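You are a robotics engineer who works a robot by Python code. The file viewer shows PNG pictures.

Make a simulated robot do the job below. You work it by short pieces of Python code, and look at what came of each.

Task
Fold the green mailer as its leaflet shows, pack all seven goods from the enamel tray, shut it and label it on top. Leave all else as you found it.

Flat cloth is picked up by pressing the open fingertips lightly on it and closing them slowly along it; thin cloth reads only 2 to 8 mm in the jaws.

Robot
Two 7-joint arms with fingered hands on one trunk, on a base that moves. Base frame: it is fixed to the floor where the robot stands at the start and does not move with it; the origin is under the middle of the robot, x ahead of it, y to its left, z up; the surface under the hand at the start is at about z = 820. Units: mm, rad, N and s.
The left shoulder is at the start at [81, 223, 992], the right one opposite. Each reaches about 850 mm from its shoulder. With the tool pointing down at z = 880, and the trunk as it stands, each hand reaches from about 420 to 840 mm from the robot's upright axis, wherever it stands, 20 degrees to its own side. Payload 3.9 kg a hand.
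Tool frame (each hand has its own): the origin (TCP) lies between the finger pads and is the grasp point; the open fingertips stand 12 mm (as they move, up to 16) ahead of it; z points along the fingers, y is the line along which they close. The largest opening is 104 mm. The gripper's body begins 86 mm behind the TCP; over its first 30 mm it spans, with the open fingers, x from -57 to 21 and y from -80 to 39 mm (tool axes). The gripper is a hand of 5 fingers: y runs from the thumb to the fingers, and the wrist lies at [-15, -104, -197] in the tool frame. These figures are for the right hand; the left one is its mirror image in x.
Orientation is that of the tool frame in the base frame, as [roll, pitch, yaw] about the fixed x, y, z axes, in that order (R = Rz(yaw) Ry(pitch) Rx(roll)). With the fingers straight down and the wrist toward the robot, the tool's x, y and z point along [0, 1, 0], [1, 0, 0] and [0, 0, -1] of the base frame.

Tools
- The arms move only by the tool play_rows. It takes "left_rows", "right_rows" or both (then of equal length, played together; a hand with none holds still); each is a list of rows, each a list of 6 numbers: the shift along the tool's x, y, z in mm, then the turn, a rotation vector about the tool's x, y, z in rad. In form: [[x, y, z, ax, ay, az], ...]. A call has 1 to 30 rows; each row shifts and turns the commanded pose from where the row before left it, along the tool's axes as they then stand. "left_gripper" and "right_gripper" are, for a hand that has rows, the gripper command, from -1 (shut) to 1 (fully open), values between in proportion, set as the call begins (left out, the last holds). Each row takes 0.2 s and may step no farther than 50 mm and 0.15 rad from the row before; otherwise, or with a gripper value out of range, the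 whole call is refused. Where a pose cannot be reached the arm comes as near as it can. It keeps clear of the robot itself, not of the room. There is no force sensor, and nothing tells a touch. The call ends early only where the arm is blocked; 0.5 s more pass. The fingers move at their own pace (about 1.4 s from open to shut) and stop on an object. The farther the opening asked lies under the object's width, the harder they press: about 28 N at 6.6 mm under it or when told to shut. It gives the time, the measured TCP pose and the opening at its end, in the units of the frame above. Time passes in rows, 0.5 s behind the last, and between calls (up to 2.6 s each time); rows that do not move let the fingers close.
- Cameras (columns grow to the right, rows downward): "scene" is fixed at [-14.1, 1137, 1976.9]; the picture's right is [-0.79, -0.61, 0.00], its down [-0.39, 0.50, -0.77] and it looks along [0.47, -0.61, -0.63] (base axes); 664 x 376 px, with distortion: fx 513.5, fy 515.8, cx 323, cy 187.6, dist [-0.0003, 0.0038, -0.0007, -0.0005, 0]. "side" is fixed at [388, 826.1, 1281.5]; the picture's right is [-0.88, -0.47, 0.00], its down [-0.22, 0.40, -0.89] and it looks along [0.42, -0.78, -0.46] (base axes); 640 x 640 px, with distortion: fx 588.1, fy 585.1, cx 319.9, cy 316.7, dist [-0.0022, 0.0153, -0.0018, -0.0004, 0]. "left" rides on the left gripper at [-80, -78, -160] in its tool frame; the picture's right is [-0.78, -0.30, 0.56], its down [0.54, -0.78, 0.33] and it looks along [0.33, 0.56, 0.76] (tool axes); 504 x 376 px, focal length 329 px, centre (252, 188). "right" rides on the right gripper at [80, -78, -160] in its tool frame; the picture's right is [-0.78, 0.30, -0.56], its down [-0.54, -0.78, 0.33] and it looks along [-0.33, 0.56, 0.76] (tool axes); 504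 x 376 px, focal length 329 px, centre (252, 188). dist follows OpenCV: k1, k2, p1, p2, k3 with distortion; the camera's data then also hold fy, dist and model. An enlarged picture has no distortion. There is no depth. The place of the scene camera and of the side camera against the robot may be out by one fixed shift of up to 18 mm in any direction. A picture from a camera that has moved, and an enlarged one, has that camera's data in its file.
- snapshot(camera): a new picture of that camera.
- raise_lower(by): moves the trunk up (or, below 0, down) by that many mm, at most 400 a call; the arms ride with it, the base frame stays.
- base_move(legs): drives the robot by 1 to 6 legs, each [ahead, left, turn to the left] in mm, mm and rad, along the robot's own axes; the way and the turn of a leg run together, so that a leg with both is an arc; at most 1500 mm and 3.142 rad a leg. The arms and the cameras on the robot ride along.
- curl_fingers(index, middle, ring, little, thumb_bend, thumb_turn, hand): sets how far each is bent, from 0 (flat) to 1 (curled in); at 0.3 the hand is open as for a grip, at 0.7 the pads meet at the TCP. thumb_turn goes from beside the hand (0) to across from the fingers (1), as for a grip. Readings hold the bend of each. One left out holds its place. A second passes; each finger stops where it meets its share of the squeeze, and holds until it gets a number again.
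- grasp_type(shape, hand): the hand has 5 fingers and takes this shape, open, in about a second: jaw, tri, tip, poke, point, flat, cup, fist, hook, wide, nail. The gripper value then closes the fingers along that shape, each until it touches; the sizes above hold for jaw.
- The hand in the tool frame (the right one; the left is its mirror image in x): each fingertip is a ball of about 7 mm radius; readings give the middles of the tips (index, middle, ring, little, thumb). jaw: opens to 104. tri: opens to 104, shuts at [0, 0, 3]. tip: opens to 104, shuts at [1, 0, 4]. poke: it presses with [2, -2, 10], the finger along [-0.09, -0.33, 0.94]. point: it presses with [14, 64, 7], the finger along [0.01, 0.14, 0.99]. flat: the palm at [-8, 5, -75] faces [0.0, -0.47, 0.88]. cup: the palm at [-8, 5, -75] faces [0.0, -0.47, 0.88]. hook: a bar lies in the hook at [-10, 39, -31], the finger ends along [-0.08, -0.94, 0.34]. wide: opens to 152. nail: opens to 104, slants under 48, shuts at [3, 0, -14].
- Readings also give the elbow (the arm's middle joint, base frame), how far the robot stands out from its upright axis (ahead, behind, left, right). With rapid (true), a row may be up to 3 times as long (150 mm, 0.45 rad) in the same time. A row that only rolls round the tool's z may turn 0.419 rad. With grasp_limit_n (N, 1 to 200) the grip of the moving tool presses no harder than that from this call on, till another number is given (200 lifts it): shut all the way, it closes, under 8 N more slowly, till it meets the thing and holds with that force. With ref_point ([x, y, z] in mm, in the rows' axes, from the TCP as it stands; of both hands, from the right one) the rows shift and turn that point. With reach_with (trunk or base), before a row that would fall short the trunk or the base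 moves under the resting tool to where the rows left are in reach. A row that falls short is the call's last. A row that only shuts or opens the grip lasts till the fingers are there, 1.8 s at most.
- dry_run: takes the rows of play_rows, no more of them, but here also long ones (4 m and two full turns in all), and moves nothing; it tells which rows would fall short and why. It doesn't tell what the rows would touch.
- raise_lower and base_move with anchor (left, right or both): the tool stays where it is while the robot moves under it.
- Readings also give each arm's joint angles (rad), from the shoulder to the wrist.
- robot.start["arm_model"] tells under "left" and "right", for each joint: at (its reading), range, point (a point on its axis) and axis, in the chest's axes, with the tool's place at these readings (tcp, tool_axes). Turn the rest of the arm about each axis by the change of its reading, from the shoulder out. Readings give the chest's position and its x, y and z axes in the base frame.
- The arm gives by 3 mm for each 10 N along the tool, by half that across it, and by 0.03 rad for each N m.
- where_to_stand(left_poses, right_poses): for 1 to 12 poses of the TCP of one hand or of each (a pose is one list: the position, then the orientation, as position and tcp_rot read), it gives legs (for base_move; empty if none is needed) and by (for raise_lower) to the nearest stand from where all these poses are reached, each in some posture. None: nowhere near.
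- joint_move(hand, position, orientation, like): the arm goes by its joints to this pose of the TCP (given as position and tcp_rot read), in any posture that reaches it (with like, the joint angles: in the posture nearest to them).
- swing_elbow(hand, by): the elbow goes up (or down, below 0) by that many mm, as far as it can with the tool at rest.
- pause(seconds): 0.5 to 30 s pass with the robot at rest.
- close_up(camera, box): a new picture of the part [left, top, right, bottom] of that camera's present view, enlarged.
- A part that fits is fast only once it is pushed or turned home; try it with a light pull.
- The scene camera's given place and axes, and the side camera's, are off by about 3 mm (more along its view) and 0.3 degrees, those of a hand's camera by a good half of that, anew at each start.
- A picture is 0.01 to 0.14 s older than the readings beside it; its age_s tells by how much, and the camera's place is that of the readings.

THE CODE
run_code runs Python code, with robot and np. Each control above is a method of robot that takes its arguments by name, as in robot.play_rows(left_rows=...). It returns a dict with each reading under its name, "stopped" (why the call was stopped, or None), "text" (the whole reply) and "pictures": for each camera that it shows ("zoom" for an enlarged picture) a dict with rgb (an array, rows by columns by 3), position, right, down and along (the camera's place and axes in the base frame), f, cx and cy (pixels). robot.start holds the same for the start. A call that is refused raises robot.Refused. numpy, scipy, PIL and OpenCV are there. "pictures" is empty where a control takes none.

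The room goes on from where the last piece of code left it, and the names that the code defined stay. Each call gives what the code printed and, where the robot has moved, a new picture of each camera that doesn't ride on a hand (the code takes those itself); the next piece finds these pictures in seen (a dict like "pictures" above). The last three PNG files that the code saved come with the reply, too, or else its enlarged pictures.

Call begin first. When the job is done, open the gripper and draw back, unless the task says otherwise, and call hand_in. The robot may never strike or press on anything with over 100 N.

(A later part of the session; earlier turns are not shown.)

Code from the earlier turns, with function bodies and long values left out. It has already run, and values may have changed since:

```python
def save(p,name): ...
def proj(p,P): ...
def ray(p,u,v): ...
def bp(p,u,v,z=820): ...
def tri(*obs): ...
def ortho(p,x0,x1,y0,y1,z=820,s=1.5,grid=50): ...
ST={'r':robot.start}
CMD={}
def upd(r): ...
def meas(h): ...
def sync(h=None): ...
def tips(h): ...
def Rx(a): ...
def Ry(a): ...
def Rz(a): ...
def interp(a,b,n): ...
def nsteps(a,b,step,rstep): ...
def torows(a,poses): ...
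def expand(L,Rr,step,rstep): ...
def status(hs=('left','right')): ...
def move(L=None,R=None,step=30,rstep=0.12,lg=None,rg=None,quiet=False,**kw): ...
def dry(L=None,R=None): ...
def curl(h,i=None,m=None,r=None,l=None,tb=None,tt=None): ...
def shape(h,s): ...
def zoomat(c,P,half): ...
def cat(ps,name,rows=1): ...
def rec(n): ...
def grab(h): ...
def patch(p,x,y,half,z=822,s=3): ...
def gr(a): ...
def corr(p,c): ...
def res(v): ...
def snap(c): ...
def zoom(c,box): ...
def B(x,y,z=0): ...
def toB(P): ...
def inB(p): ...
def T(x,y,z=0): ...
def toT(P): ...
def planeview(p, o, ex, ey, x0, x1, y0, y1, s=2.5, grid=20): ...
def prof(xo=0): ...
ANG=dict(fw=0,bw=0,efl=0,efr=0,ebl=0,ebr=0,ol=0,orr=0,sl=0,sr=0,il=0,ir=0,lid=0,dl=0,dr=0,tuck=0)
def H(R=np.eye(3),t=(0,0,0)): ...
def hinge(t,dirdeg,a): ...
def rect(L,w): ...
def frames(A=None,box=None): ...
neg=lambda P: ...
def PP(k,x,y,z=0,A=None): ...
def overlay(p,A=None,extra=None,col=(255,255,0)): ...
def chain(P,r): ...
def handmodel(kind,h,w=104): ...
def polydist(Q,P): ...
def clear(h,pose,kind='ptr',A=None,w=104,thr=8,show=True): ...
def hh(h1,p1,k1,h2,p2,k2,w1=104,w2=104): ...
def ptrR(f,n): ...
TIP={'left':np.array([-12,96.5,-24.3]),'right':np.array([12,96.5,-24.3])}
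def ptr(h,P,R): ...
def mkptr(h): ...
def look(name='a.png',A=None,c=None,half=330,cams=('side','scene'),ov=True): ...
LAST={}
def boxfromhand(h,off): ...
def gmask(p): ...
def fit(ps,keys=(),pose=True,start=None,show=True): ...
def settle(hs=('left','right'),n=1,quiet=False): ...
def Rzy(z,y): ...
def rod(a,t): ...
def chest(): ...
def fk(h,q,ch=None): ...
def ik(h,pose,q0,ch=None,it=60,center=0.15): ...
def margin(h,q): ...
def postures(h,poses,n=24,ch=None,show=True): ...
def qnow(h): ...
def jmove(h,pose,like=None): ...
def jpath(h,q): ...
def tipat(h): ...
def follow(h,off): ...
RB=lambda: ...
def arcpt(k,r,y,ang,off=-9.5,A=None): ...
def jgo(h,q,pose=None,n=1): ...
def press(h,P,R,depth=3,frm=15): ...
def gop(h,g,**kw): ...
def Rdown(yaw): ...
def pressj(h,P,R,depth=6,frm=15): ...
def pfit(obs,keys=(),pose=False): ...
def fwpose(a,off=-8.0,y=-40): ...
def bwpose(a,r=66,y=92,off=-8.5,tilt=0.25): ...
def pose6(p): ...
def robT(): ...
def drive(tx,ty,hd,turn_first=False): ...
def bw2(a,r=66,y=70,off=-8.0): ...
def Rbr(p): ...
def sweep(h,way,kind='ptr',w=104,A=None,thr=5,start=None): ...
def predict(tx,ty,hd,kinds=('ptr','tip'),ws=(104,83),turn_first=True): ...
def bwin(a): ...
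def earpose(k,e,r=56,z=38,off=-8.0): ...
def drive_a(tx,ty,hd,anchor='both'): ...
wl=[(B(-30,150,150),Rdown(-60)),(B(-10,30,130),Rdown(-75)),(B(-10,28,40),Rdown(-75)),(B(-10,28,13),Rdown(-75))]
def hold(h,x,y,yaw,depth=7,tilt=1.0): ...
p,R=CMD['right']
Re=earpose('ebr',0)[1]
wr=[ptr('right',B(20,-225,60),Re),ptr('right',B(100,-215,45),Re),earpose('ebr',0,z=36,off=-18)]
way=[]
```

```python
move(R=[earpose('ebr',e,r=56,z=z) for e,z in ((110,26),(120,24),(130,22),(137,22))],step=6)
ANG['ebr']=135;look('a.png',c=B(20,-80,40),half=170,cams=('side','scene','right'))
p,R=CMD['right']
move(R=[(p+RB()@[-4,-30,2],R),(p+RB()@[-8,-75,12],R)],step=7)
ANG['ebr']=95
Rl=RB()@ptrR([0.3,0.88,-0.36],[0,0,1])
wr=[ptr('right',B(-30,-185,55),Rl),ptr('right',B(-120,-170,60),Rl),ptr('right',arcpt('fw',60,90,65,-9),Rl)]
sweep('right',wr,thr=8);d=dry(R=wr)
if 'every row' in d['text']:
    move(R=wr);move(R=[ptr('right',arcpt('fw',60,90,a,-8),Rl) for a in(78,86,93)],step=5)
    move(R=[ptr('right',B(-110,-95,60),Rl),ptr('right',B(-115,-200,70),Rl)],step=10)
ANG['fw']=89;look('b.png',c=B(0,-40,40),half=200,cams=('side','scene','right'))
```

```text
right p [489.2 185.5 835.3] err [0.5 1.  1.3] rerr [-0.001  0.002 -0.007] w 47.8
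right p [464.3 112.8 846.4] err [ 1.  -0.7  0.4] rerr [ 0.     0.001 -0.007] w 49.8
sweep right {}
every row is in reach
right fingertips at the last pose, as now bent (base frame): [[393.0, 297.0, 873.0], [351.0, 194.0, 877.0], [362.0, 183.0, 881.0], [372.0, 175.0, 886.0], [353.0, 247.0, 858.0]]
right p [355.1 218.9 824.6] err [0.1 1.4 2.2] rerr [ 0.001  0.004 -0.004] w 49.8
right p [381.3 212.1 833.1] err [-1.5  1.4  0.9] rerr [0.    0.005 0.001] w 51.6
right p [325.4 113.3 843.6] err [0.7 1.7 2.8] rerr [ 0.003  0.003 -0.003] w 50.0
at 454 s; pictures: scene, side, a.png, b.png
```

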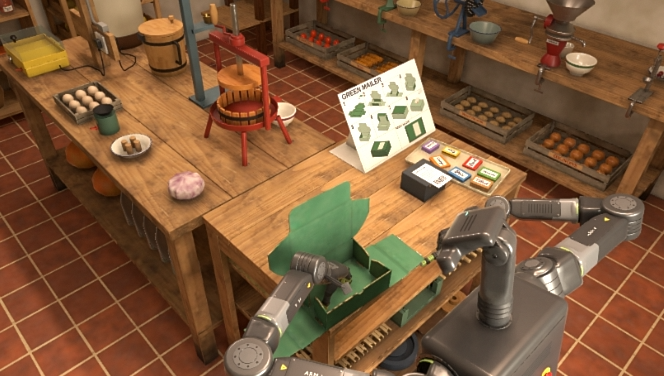

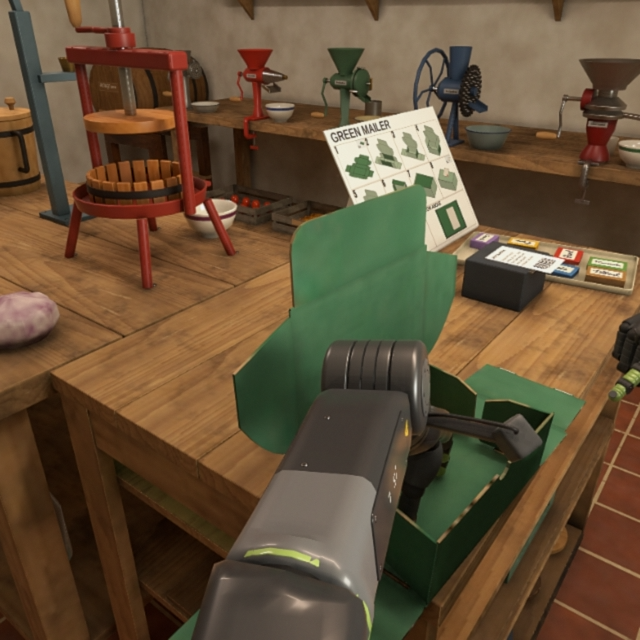

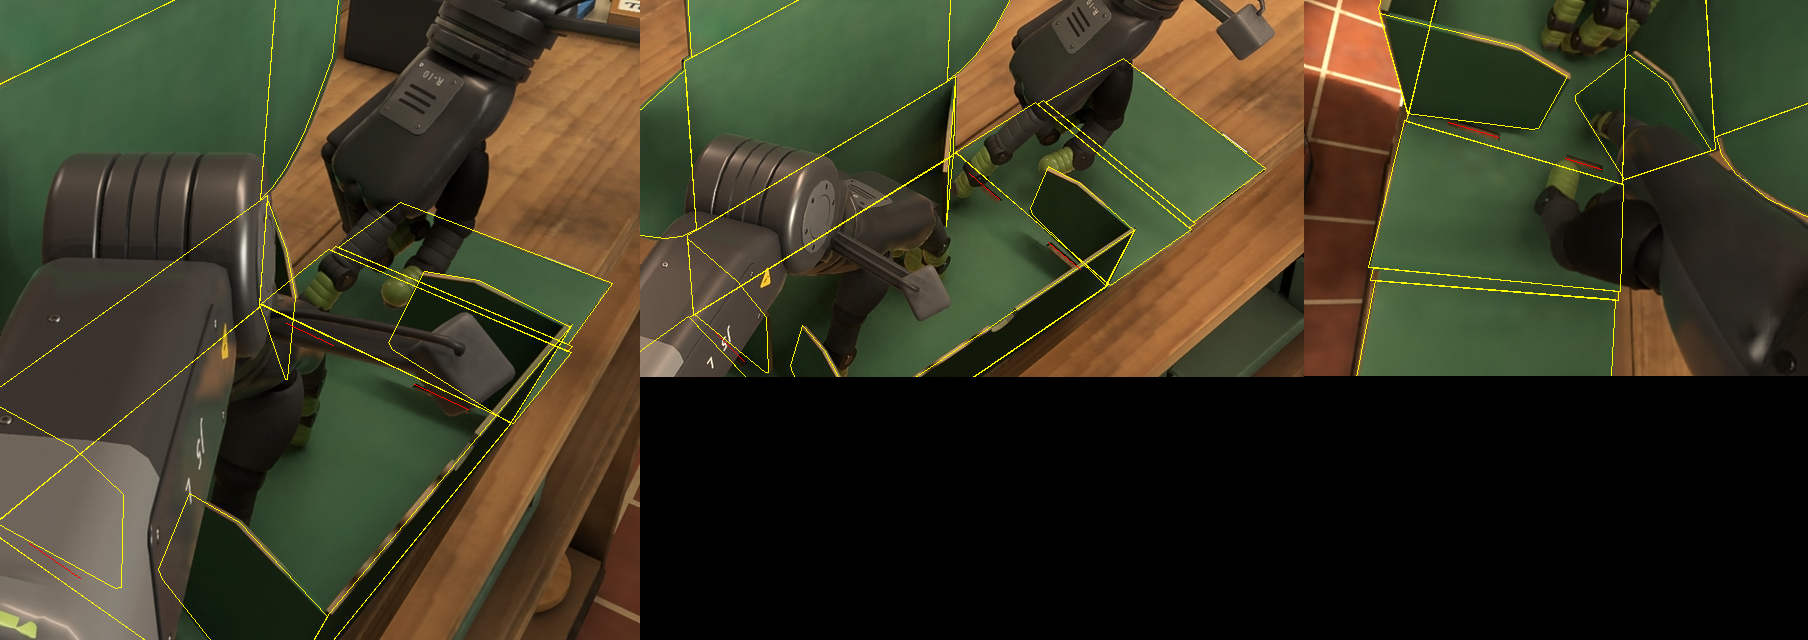

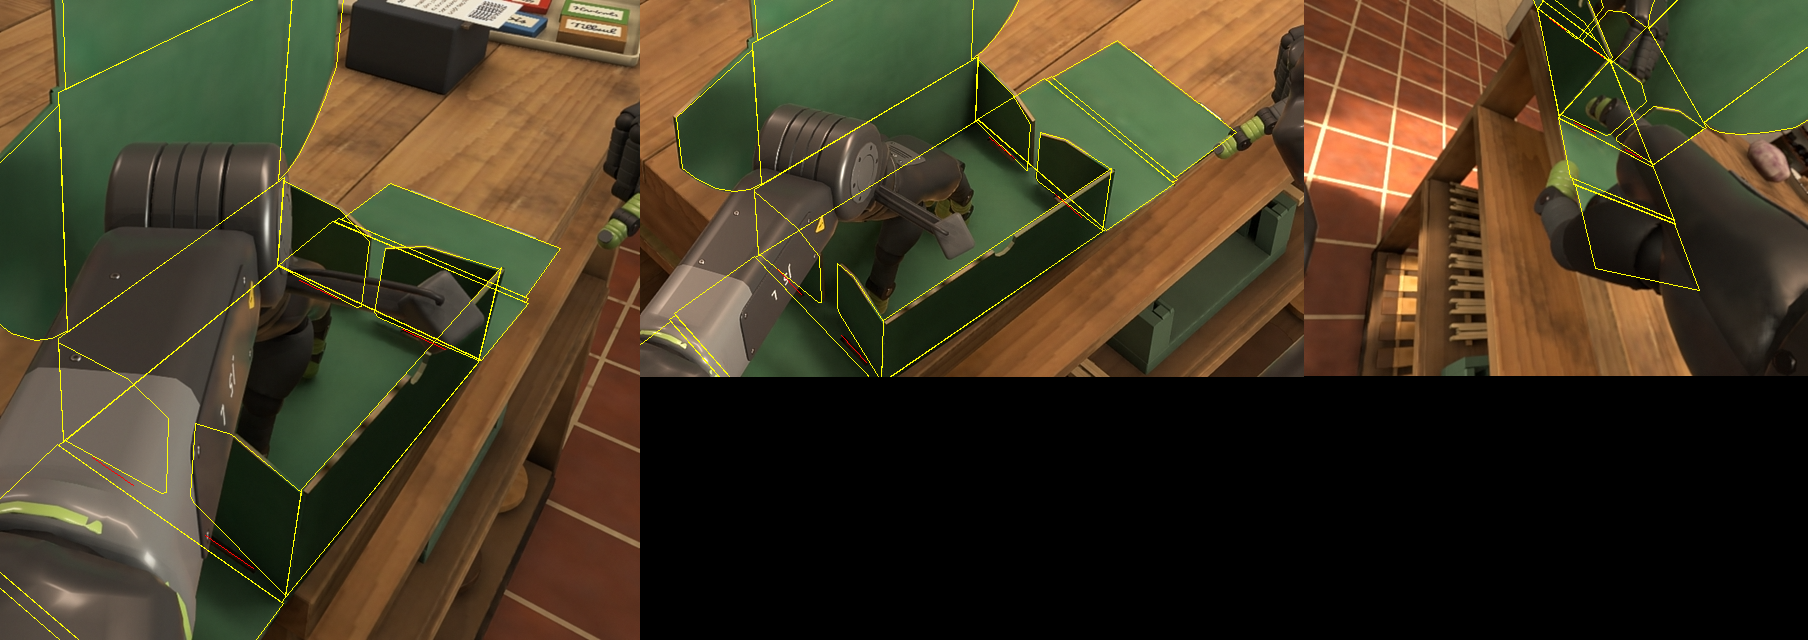

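```python
ANG.update(fw=87.5,bw=87.5)
Hl=(B(-6,42,13.3),Rdown(-15))
clear('left',Hl,'jaw',w=78,thr=15)
def sidepose(s,th,ph,x=-52,r=52,off=-8,f=None):
    h='left' if s>0 else 'right';o,sp,i=('ol','sl','il') if s>0 else('orr','sr','ir')
    A={o:th,sp:ph/2,i:ph/2};a=th+ph
    tab={0:(.85,.45,.25),30:(.75,.6,.25),60:(.55,.83,.05),90:(.4,.9,-.1),135:(.38,.8,-.45),180:(.35,.5,-.8),215:(.3,.25,-.92)}
    f=np.array([np.interp(a,list(tab),[t[j] for t in tab.values()]) for j in range(3)])*[1,-s,1] if f is None else f
    n=np.array([0.3*np.clip((a-90)/90,0,1),-s*np.clip((a-90)/90,0,1),1])
    return ptr(h,PP(i,r,-s*x,off,A),RB()@ptrR(f,n)),A
sp=[(0,0,-69,-30),(0,0,-69,-8),(8,0,-69,-8),(12,0,-55,-8)]+[(t,0,-50,-8) for t in(30,50,70,91)]+[(91,p,-45,-8) for p in(30,60,90,110,125)]
way=[]
for th,ph,x,off in sp:
    w,A=sidepose(-1,th,ph,x,off=off);way.append(w);print(th,ph,toB(w[0]+w[1]@TIP['right']).round(),hh('right',w,'ptr','left',Hl,'jaw',w2=78),end='');clear('right',w,A=A,thr=8)
pre=[ptr('right',B(-130,-255,40),way[0][1]),ptr('right',B(-110,-255,-32),way[0][1])]
sweep('right',pre+way[:1]);d=dry(R=pre+way)
```

```text
left [(0, 'fist', 'base'), (1, 'index', 'base'), (1, 'thumb', 'base'), (2, 'fist', 'table'), (3, 'index', 'table'), (3, 'thumb', 'table')]
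0 0 [ -69. -254.  -29.] 285    right [(3, 'index', 'table')]
0 0 [ -69. -254.   -7.] 273    right [(-1, 'index', 'ir'), (3, 'index', 'table')]
8 0 [ -69. -254.   12.] 262    right [(-1, 'index', 'ir')]
12 0 [ -55. -253.   21.] 258    right [(-1, 'index', 'ir')]
30 0 [ -50. -240.   62.] 228    right [(-1, 'index', 'ir')]
50 0 [ -50. -212.  100.] 188    right [(-1, 'index', 'ir')]
70 0 [ -50. -172.  126.] 144    right [(-1, 'index', 'ir')]
91 0 [ -50. -124.  137.] 98    right [(-1, 'index', 'ir')]
91 30 [-45. -95. 133.] 78    right [(-1, 'index', 'ir')]
91 60 [-45. -72. 116.] 69    right [(0, 'index', 'ir')]
91 90 [-45. -60.  90.] 63    right [(0, 'index', 'ir')]
91 110 [-45. -60.  71.] 56    right [(0, 'index', 'ir')]
91 125 [-45. -64.  58.] 56    right [(0, 'index', 'ir'), (4, 'thumb', 'sr'), (5, 'thumb', 'ir'), (7, 'thumb', 'fw')]
sweep right {('index', 'table'): (3, 2)}
right hand would fall short: row 1, 2, 3, 4, 5, 6, 7, 8 (row 1: joint 3, 5 at its end (1 is at the shoulder); short by 16.0 mm and 0.209 rad; another posture of the arm reaches the last pose; with reach_with the robot looks for a place from which the rows are in reach)
right fingertips at the last pose, as now bent (base frame): [[461.0, 307.0, 879.0], [421.0, 249.0, 965.0], [433.0, 240.0, 973.0], [443.0, 235.0, 979.0], [417.0, 274.0, 915.0]]
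at 454 s; pictures: scene, side
```

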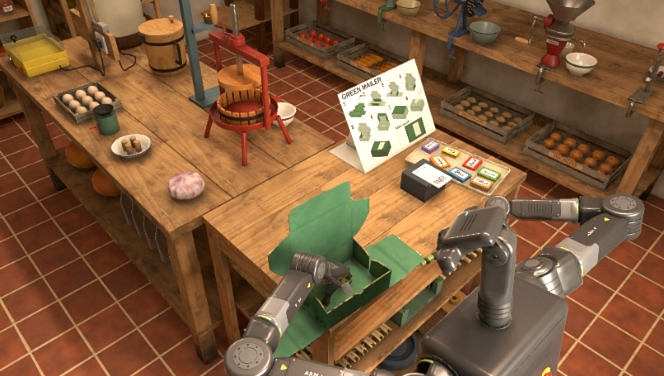

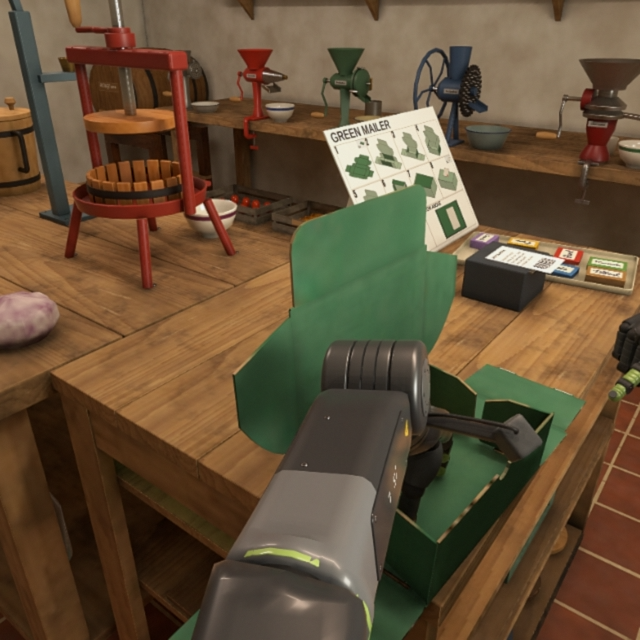

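```python
move(L=[(CMD['left'][0]+[0,0,25],None)],step=12)
gop('left',0.5)
drive_a(-515,-105,-1)
wl=[(B(-8,35,40),Rdown(-45)),(B(-6,42,38),Rdown(-15))]
sweep('left',wl,'jaw',78,thr=8);d=dry(L=wl+[Hl])
o=postures('right',[CMD['right']]+pre+way);print(qnow('right'));dry(R=pre+way)
```

```text
left p [516.8 385.6 852. ] err [ 0.2 -1.2  0.7] rerr [-0.001  0.002 -0.   ] w 92.1
drive None (array([-516.23573371, -105.98073996]), np.float64(-1.0413529738155702))
left p [514.3 386.3 851.4] err [-2.3 -0.5  0.1] rerr [-0.001  0.003 -0.   ] w 79.8
right p [323.1 112.2 841.9] err [-1.6  0.6  1.1] rerr [ 0.001  0.006 -0.001] w 50.0
sweep left {}
left hand would fall short: row 2, 3 (row 2: joint 5, 7 at its end (1 is at the shoulder); short by 3.0 mm and 0.244 rad; another posture of the arm reaches the last pose; with reach_with the robot looks for a place from which the rows are in reach)
left fingertips at the last pose, as now bent (base frame): [[562.0, 373.0, 829.0], [570.0, 388.0, 829.0], [577.0, 402.0, 834.0], [585.0, 415.0, 848.0], [483.0, 423.0, 830.0]]
right * m 0.30 err 0 [ 0.52  1.12 -0.15  1.93  1.86 -1.23 -0.77] -> [ 2.02  0.55 -1.65  1.67  1.63 -1.54  0.05] elbowT [-396. -626.   90.]
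right   m 0.30 err 0 [-0.68  1.78  0.65  1.93  2.48 -0.72 -1.17] -> [ 2.02  0.55 -1.65  1.67  1.63 -1.54  0.05] elbowT [-392. -650.  259.]
right   m -0.93 err 47 [ 1.2   1.42 -1.08  1.93 -0.96  0.9   2.19] -> [ 2.28  0.49 -2.01  1.67 -1.3   1.29  3.  ] elbowT [-401. -653.  193.]
right   m -0.93 err 47 [-0.37  2.02  0.15  1.93 -0.16  0.61  1.56] -> [ 2.28  0.49 -2.01  1.67 -1.3   1.29  3.  ] elbowT [-369. -626.  333.]
right   m -4.16 err 208 [ 2.31 -0.13  2.32  1.93 -1.58 -1.66 -2.74] -> [ 2.02  0.55 -1.65  1.67  1.63 -1.54  0.05] elbowT [-173. -309.  383.]
[ 1.199  1.422 -1.079  1.939  2.18  -0.888 -0.944]
every row is in reach
right fingertips at the last pose, as now bent (base frame): [[461.0, 307.0, 879.0], [420.0, 249.0, 965.0], [432.0, 240.0, 973.0], [443.0, 235.0, 979.0], [417.0, 274.0, 914.0]]
at 459 s; pictures: scene, side
```

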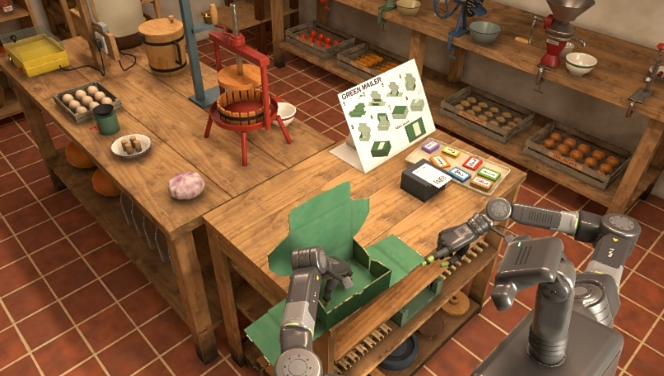

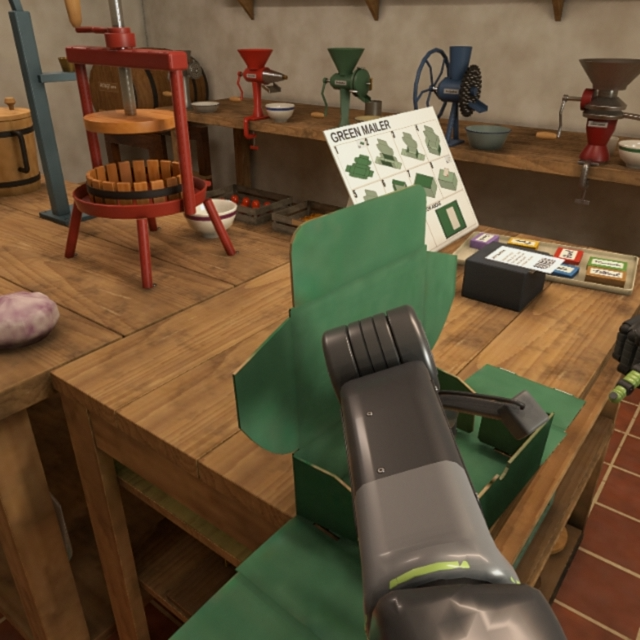

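```python
Hl=(B(-8,45,13.3),Rdown(-45));clear('left',Hl,'jaw',w=78,thr=15);print([hh('right',w,'ptr','left',Hl,'jaw',w2=78) for w in way[-5:]])
move(L=[(B(-8,45,36),Rdown(-45))]);hold('left',-8,45,-45,depth=6)
move(R=pre);settle('right');move(R=way[:1],step=10);settle('right');print(toT(tipat('right')))
save(zoomat('scene',B(-70,-250,0),80),'b.png')
move(R=way[1:4],step=5);print(toB(tipat('right')))
ANG['orr']=12;look('a.png',c=B(0,-170,30),half=170,cams=('side','scene','right'))
```

```text
left [(0, 'fist', 'base'), (1, 'index', 'base'), (1, 'thumb', 'base'), (2, 'fist', 'table'), (3, 'index', 'table'), (3, 'thumb', 'table')]
[117, 92, 80, 79, 82]
left p [522.5 405.5 855.4] err [-0.   2.6 -0.6] rerr [-0.     0.001  0.   ] w 79.8
left p [522.5 400.  833.5] err [-0.  -2.9  6.2] rerr [-0.016 -0.013  0.002] w 79.1
tips [[20.7, 5.4, 9.6], [31.5, 18.1, 10.5], [44.2, 29.2, 13.9], [55.2, 38.0, 27.2], [-40.7, 75.7, 10.6]]
[0.4, 0.41, 0.4, 0.41, 0.39, 0.98]
right p [315.8 115.1 701.5] err [-0.4  1.   3.3] rerr [-0.    -0.003 -0.003] w 50.0
right p [316.8 114.9 698.9] err [0.6 0.8 0.7] rerr [-0.     0.     0.006] w 50.0
right p [357.4 107.1 699.2] err [ 1.1  1.6 -2. ] rerr [0.001 0.    0.007] w 50.0
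right p [356.4 105.1 699.7] err [ 0.1 -0.4 -1.5] rerr [ 0.    -0.002 -0.003] w 50.0
[  -8.94616142 -359.51298034  -30.02364094]
right p [373.6  99.6 750.9] err [ 1.6 -1.2 -0.7] rerr [-0.002 -0.    -0.008] w 48.2
[ -53.32078925 -253.50949563   18.43623844]
at 474 s; pictures: scene, side, b.png, a.png
```

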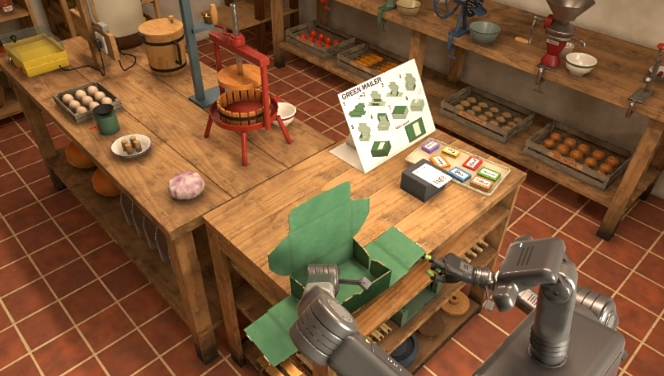

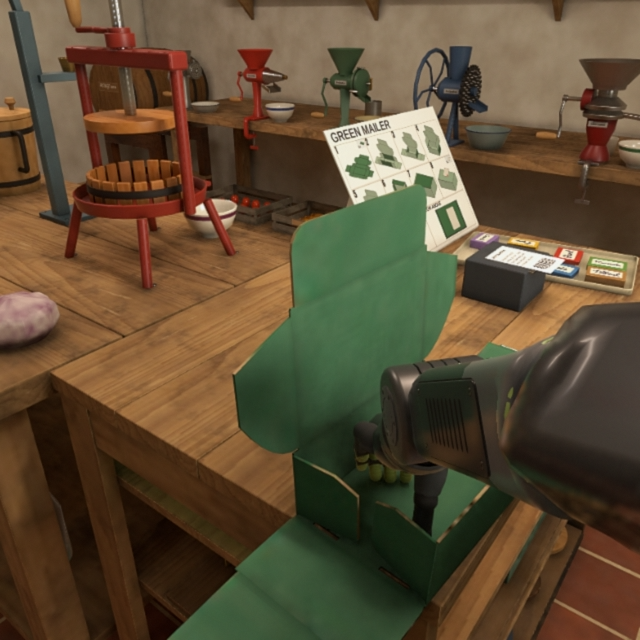

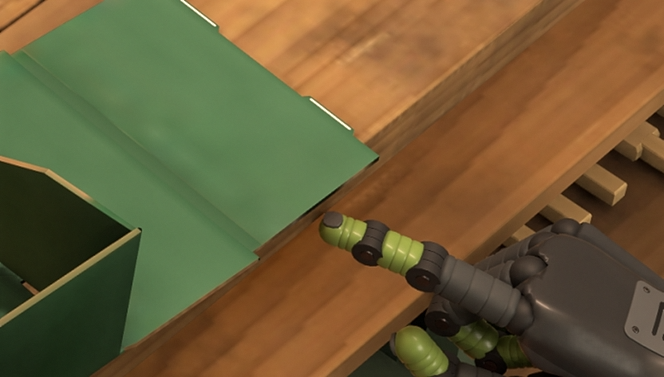

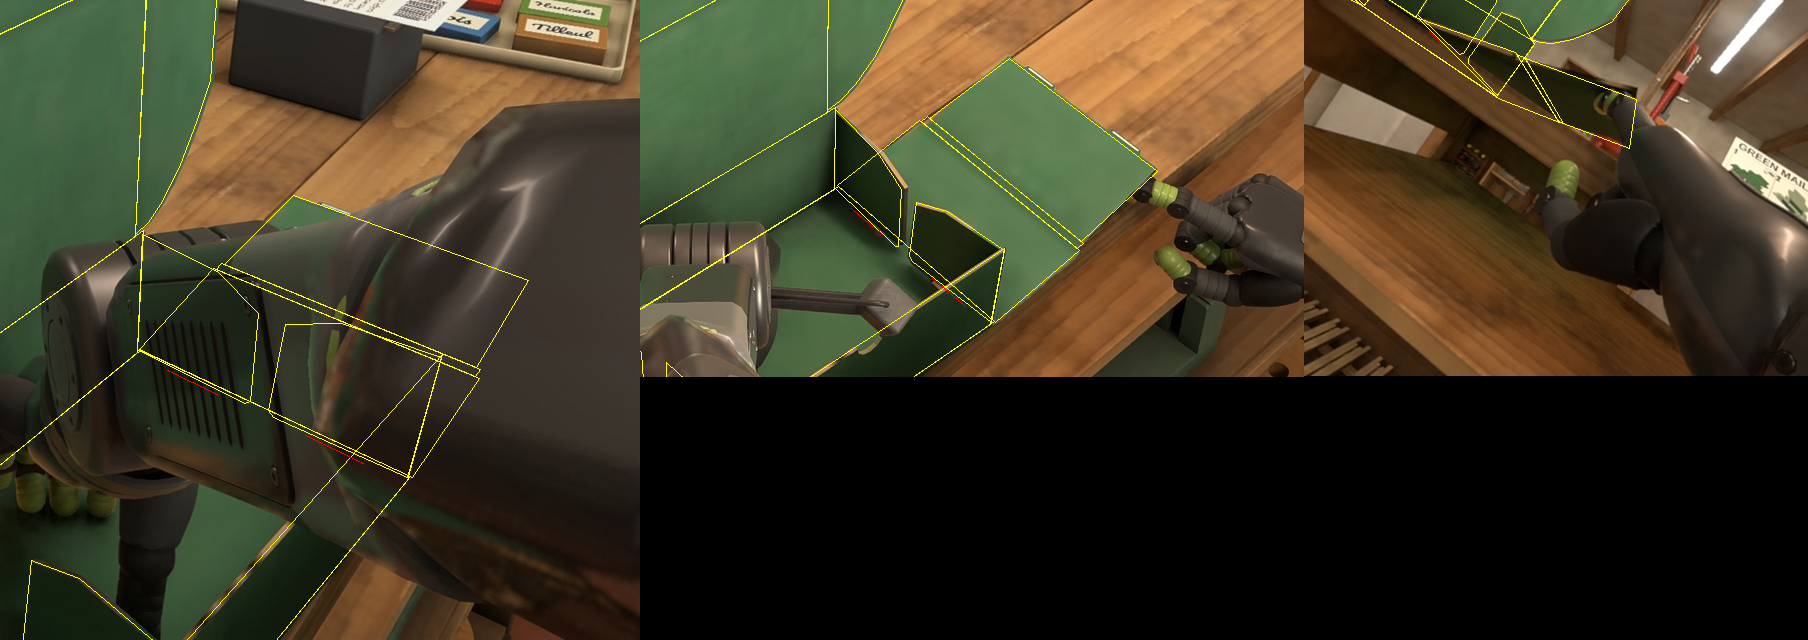

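```python
move(R=[sidepose(-1,t,0,-45)[0] for t in (20,30,45,60)],step=10);print(toB(tipat('right')))
ANG['orr']=60;look('a.png',c=B(0,-130,70),half=170,cams=('scene','right'))
move(R=[sidepose(-1,t,0,-40)[0] for t in (75,85,92)],step=8);print(toB(tipat('right')))
ANG['orr']=90;look('b.png',c=B(0,-130,70),half=170,cams=('scene','right'))
```

```text
right p [395.2 129.1 854.3] err [-0.6 -3.3 -0.7] rerr [ 0.005 -0.001 -0.01 ] w 52.5
[ -50.39213851 -193.51536998  119.54779048]
right p [417.  183.7 885.7] err [-1.5 -2.1 -2.6] rerr [ 0.002 -0.    -0.008] w 47.1
[ -48.83554046 -121.96895663  131.27396913]
at 482 s; pictures: scene, side, a.png, b.png
```

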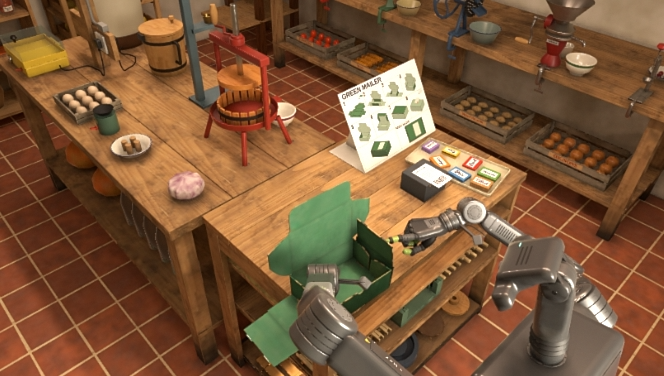

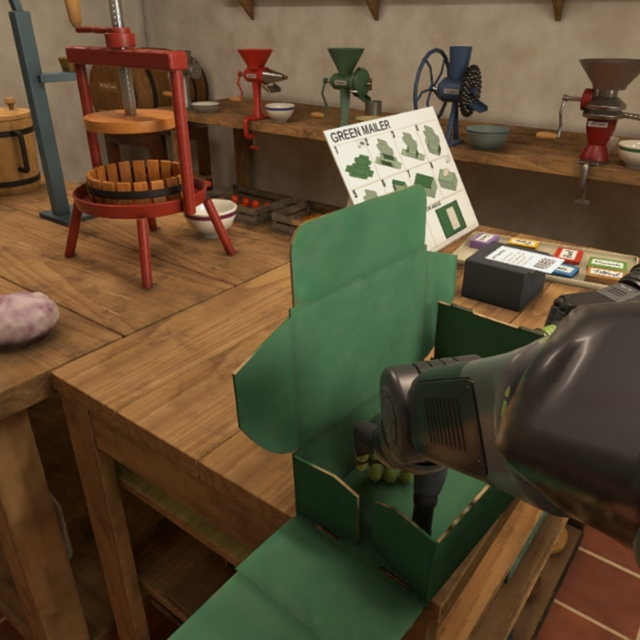

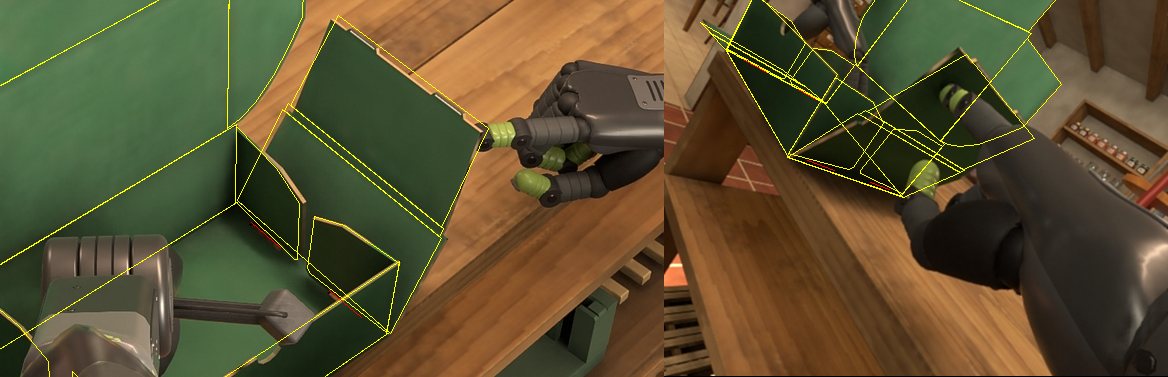

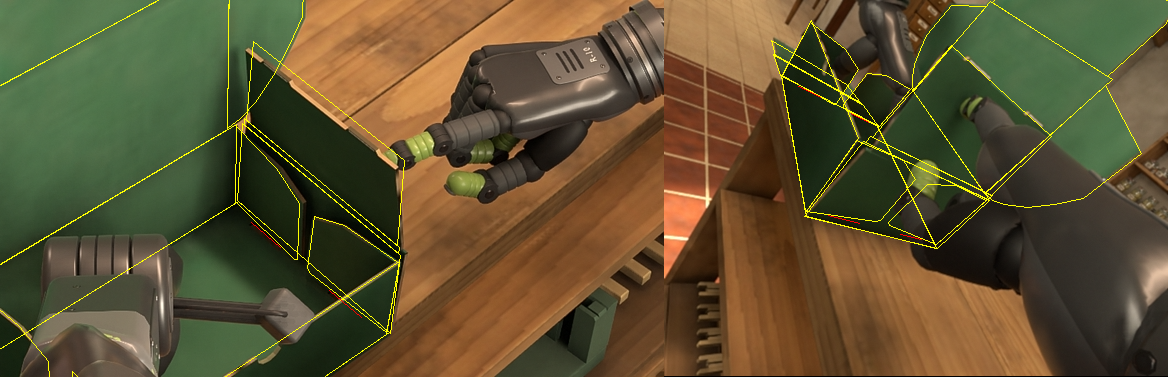

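```python
move(R=[sidepose(-1,90,p,-35,r=r_)[0] for p,r_ in ((15,52),(30,50),(50,48),(70,45),(90,42))],step=7);print(toB(tipat('right')),ST['r']['right_fingertips'][0])
ANG.update(orr=88,sr=45,ir=45);look('b.png',c=B(0,-100,70),half=150,cams=('scene','right','left'))
```

```text
right p [416.7 209.3 918.5] err [ 0.1 -2.2  1.7] rerr [ 0.008  0.001 -0.004] w 54.2
[-25.04643138 -74.16440376  97.2313569 ] [2.8, 98.3, -27.6]
at 484 s; pictures: scene, side, b.png
```

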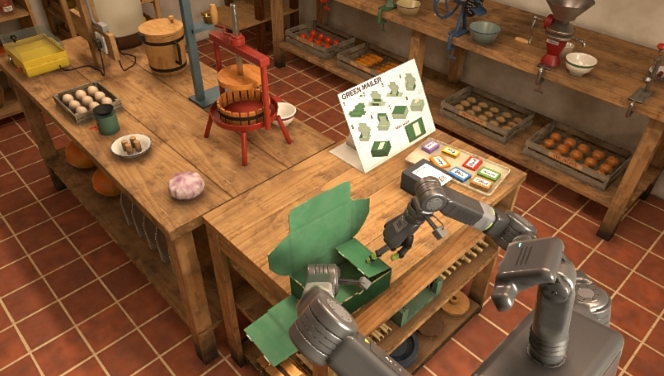

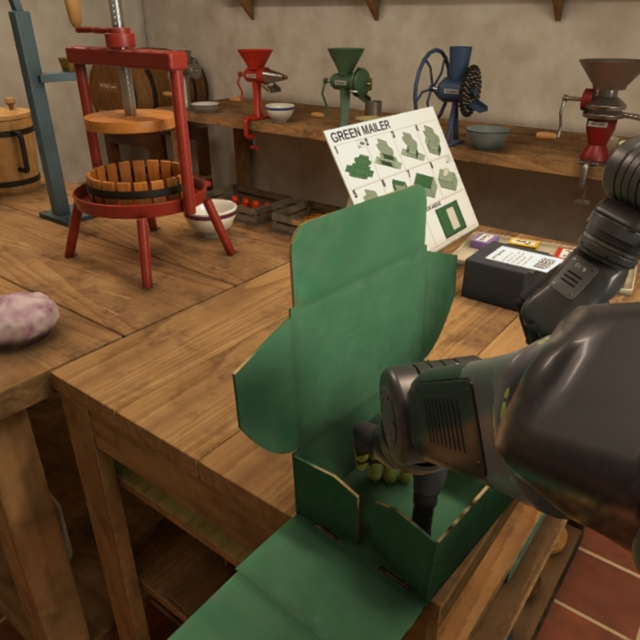

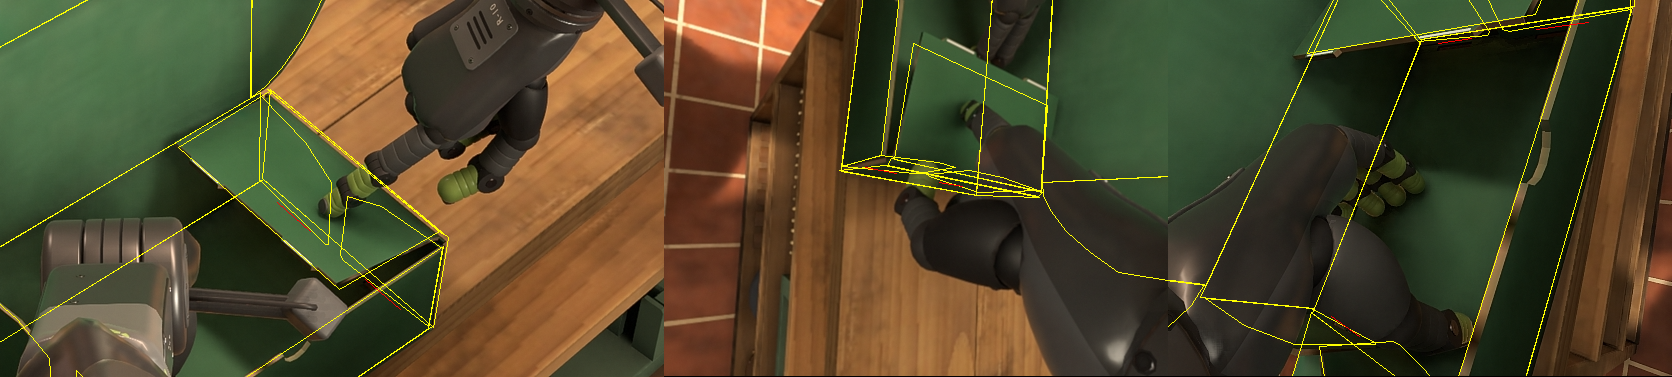

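```python
way=[sidepose(-1,90,p,-25,r=r_) for p,r_ in ((100,45),(112,48),(125,52),(135,55))]
for w,A in way: clear('right',w,A=A,thr=8)
move(R=[w for w,A in way],step=6);print(toB(tipat('right')),ST['r']['right_fingertips'][0])
ANG.update(orr=88,sr=65,ir=65);look('b.png',c=B(0,-100,70),half=130,cams=('scene','right','left'))
cat([LAST[k] for k in('scene','right','left')],'a.png')
```

```text
right [(0, 'index', 'ir')]
    right [(0, 'index', 'ir')]
    right [(0, 'index', 'ir'), (5, 'thumb', 'sr'), (5, 'thumb', 'ir')]
    right [(-6, 'thumb', 'sr'), (-6, 'thumb', 'ir'), (-1, 'thumb', 'orr'), (0, 'thumb', 'efr'), (0, 'index', 'ir'), (7, 'fist', 'sr'), (7, 'fist', 'orr'), (7, 'fist', 'ir')]
right p [425.3 220.8 903.2] err [ 1.2 -0.4  3.1] rerr [ 0.005 -0.01  -0.009] w 47.9
[-28.91081963 -66.00878564  50.19389098] [18.2, 95.2, -23.0]
at 486 s; pictures: scene, side, b.png, a.png
```

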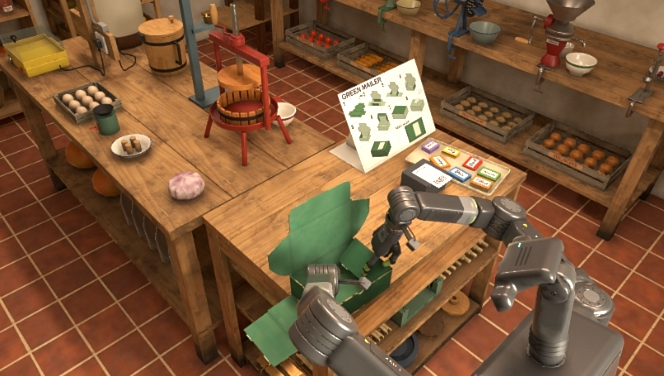

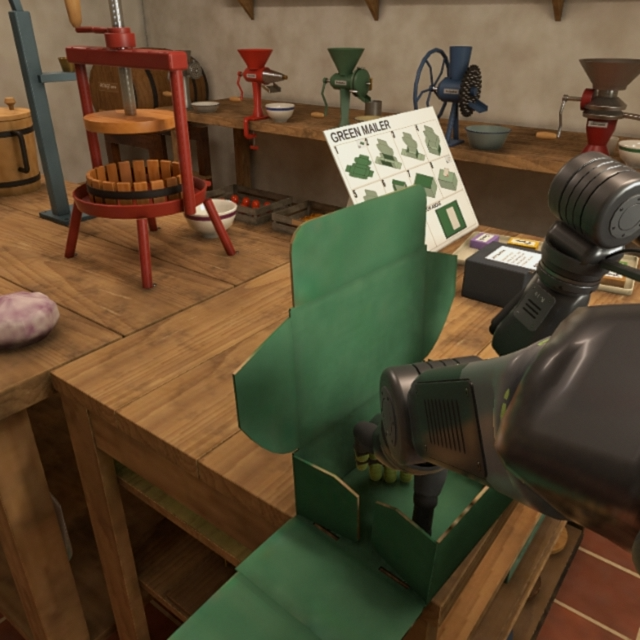

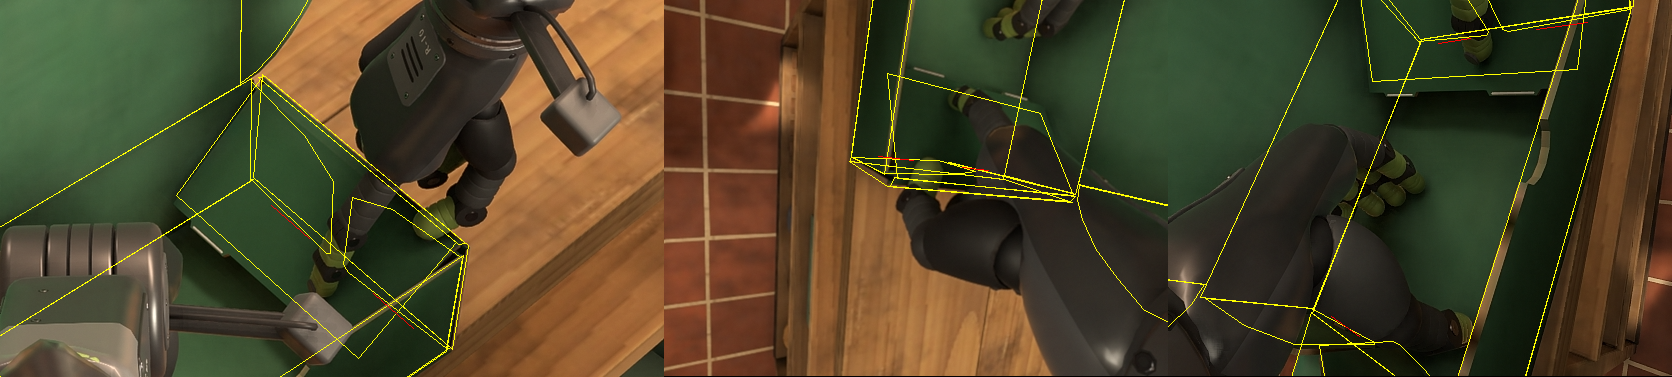

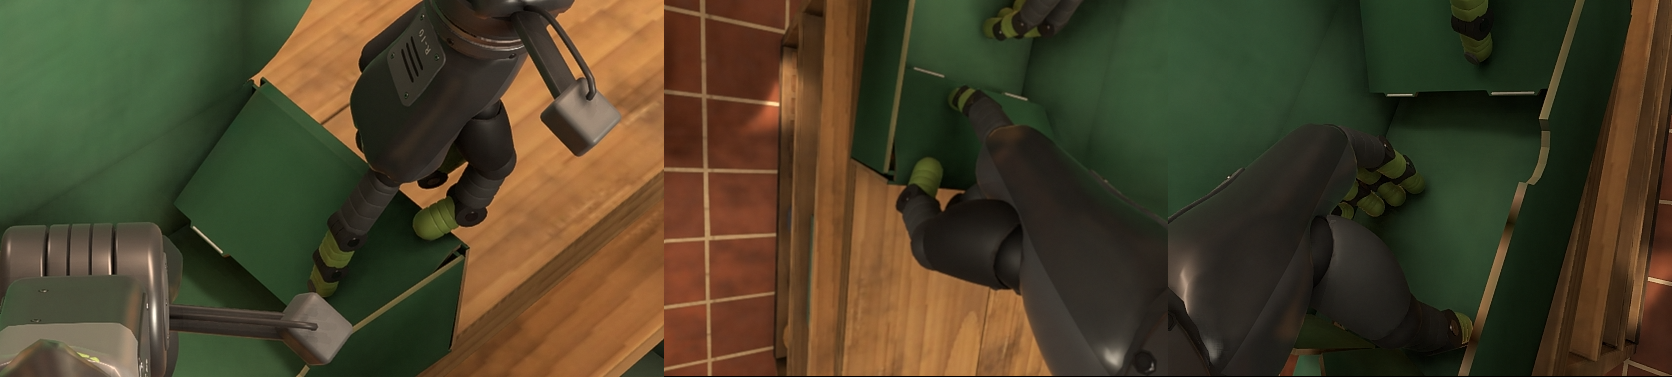

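```python
p,R=CMD['right']
move(R=[(p+RB()@[0,5,25],R),(p+RB()@[0,-5,70],R),(p+RB()@[-10,-60,130],R)],step=10)
shape('right','jaw');gop('right',1)
ANG.update(orr=65,sr=45,ir=45);look('b.png',c=B(0,-100,70),half=150,cams=('scene','right','left'))
```

```text
right p [ 401.4  164.4 1028.9] err [ 1.2 -0.8 -1.2] rerr [-0.002 -0.001 -0.008] w 50.8
at 492 s; pictures: scene, side, b.png
```

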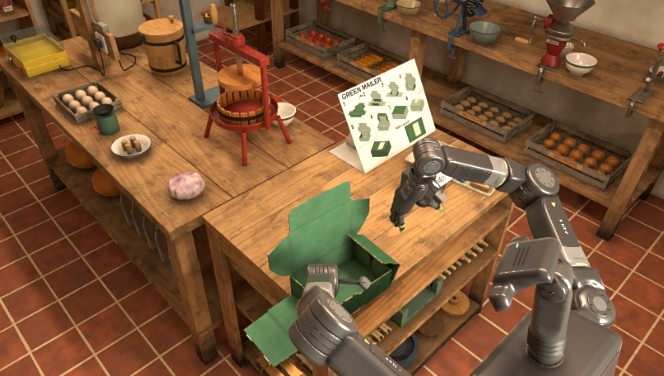

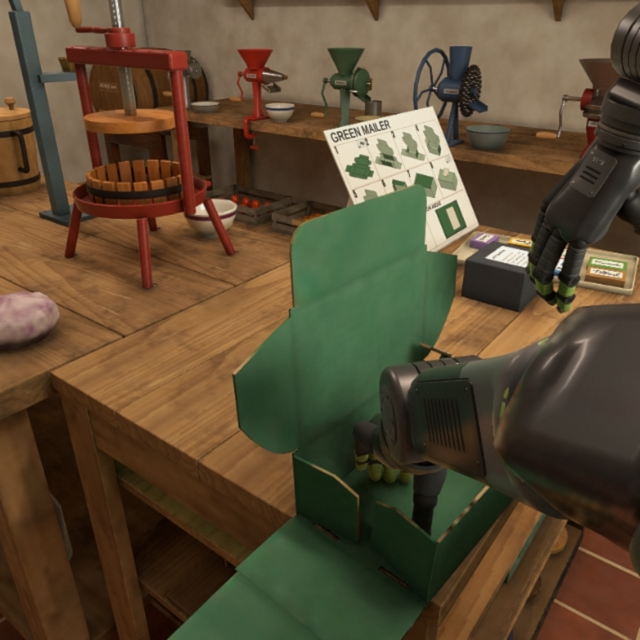

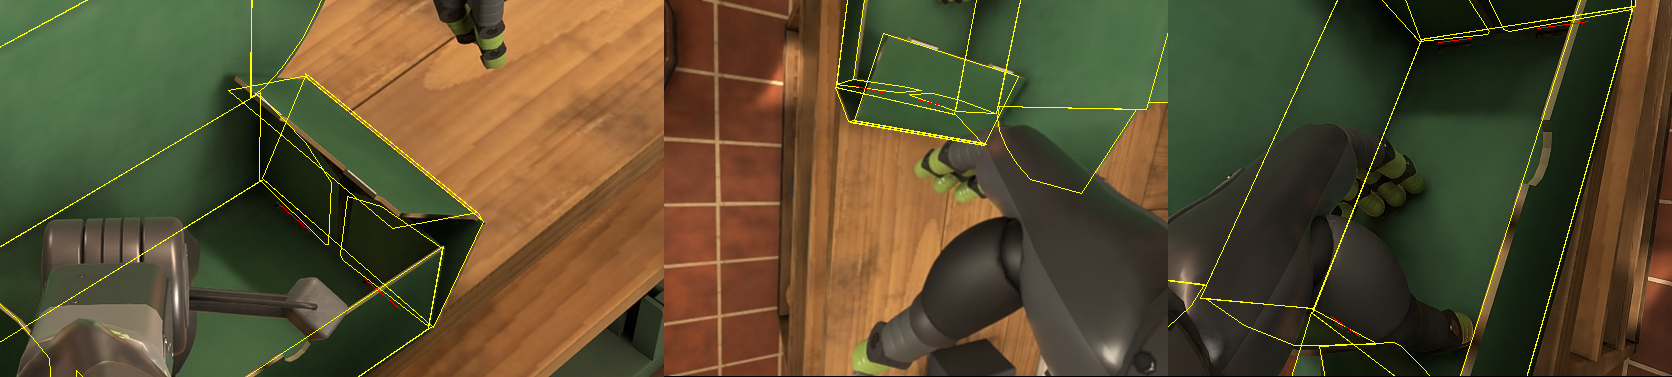

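```python
ANG.update(orr=65,sr=41.5,ir=41.5)
def rollpose(s,th,ph,rt,rf,x=-15,gap=0):
    o,sp,i=('ol','sl','il') if s>0 else('orr','sr','ir');A={o:th,sp:ph/2,i:ph/2}
    Pt=PP(o,rt,-s*x,-9-gap,A);Pf=PP(i,rf,-s*x,-8.5-gap,A);y=Pf-Pt;L=np.linalg.norm(y);y/=L
    z=np.cross(RB()[:,0],y);z*=-np.sign(z[2]);R=np.array([np.cross(y,z),y,z]).T
    return ((Pt+Pf)/2-3*z,R),L-14,A
stages=[(65,83,58,52,12),(80,85,58,52,2),(91,92,58,50,0),(91,110,52,50,0),(91,130,45,50,0),(91,150,38,50,0),(90,166,32,50,0),(90,180,30,50,0)]
RP=[]
for th,ph,rt,rf,gp in stages:
    w,wd,A=rollpose(-1,th,ph,rt,rf,gap=gp);RP.append((w,wd,A));print(th,ph,round(wd),toB(w[0]).round(),hh('right',w,'jaw','left',meas('left'),'jaw',w1=wd,w2=78),end='');clear('right',w,'jaw',A=A,w=wd,thr=8)
w0=RP[0][0];pre=[(w0[0]-w0[1][:,2]*70,w0[1]),w0]
sweep('right',pre,'jaw',RP[0][1],thr=8);dry(R=pre+[r[0] for r in RP])
```

```text
65 83 76 [ -15. -141.   85.] 120    right []
80 85 63 [ -15. -112.   84.] 82    right [(2, 'fist', 'ir'), (2, 'index', 'ir'), (3, 'thumb', 'orr')]
91 92 57 [-15. -95.  77.] 59    right [(0, 'fist', 'ir'), (0, 'index', 'ir'), (1, 'thumb', 'orr')]
91 110 53 [-15. -95.  66.] 54    right [(0, 'fist', 'ir'), (0, 'index', 'ir'), (1, 'thumb', 'orr')]
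91 130 45 [-15. -97.  54.] 52    right [(0, 'fist', 'ir'), (0, 'index', 'ir'), (1, 'thumb', 'orr'), (7, 'thumb', 'sr')]
91 150 33 [ -15. -103.   43.] 56    right [(0, 'fist', 'ir'), (0, 'index', 'ir'), (1, 'thumb', 'orr'), (6, 'thumb', 'sr')]
90 166 21 [ -15. -109.   36.] 62    right [(0, 'fist', 'ir'), (0, 'index', 'ir'), (1, 'thumb', 'orr'), (8, 'thumb', 'sr')]
90 180 10 [ -15. -115.   33.] 66    right [(-3, 'fist', 'efr'), (-3, 'fist', 'ebr'), (-2, 'index', 'efr'), (0, 'fist', 'ir'), (0, 'thumb', 'orr'), (0, 'index', 'ir'), (6, 'fist', 'orr'), (6, 'thumb', 'ir'), (6, 'index', 'orr'), (8, 'thumb', 'sr')]
sweep right {}
every row is in reach
right fingertips at the last pose, as now bent (base frame): [[487.0, 305.0, 844.0], [503.0, 301.0, 843.0], [520.0, 298.0, 846.0], [534.0, 293.0, 866.0], [464.0, 189.0, 856.0]]
at 495 s; pictures: scene, side
```

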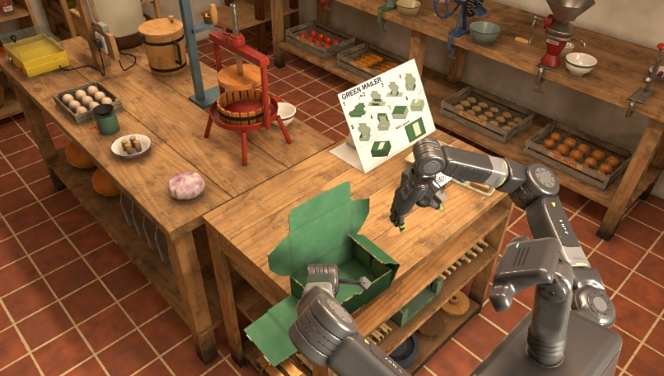

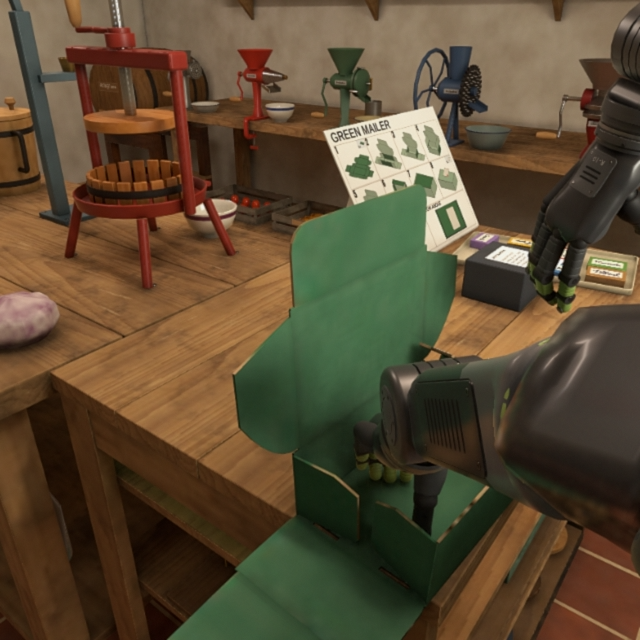

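```python
G=lambda w: float(np.clip(w/52-1,-1,1))
move(R=pre[:1],rg=G(RP[0][1]));move(R=pre[1:],step=15);settle('right')
for w,wd,A in RP[1:5]:
    move(R=[w],rg=G(wd),step=6,rstep=.06);print(toB(tips('right'))[[0,1,4]].round().tolist())
ANG.update(A);look('b.png',c=B(0,-100,60),half=130,cams=('scene','right','left'))
cat([LAST[k] for k in('scene','right','left')],'a.png')
```

```text
right p [456.7 162.2 940.4] err [-0.9 -2.5 -0. ] rerr [ 0.004 -0.002 -0.005] w 75.1
right p [471.2 223.3 904.6] err [-0.6 -0.1 -0.5] rerr [ 0.003 -0.001 -0.002] w 75.1
right p [472.5 222.3 905.8] err [ 0.7 -1.1  0.7] rerr [ 0.003 -0.001 -0.004] w 75.1
right p [478.9 251.4 902.2] err [ 0.1 -0.7 -1.4] rerr [-0.002 -0.003 -0.002] w 62.4
[[-20.0, -81.0, 104.0], [-4.0, -80.0, 105.0], [-15.0, -142.0, 54.0]]
right p [485.  265.5 896.8] err [ 2.3 -2.8  0. ] rerr [-0.003 -0.002 -0.003] w 56.7
[[-19.0, -64.0, 87.0], [-1.0, -63.0, 88.0], [-12.0, -128.0, 58.0]]
right p [484.  265.1 886.9] err [ 1.2 -3.5  1.3] rerr [-0.001  0.003 -0.005] w 42.3
[[-19.0, -70.0, 72.0], [-2.0, -68.0, 71.0], [-13.0, -124.0, 55.0]]
right p [483.8 266.  873.6] err [ 1.6 -0.   0. ] rerr [ 0.001 -0.    -0.002] w 43.9
[[-19.0, -68.0, 54.0], [-2.0, -67.0, 53.0], [-13.0, -125.0, 47.0]]
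at 507 s; pictures: scene, side, b.png, a.png
```

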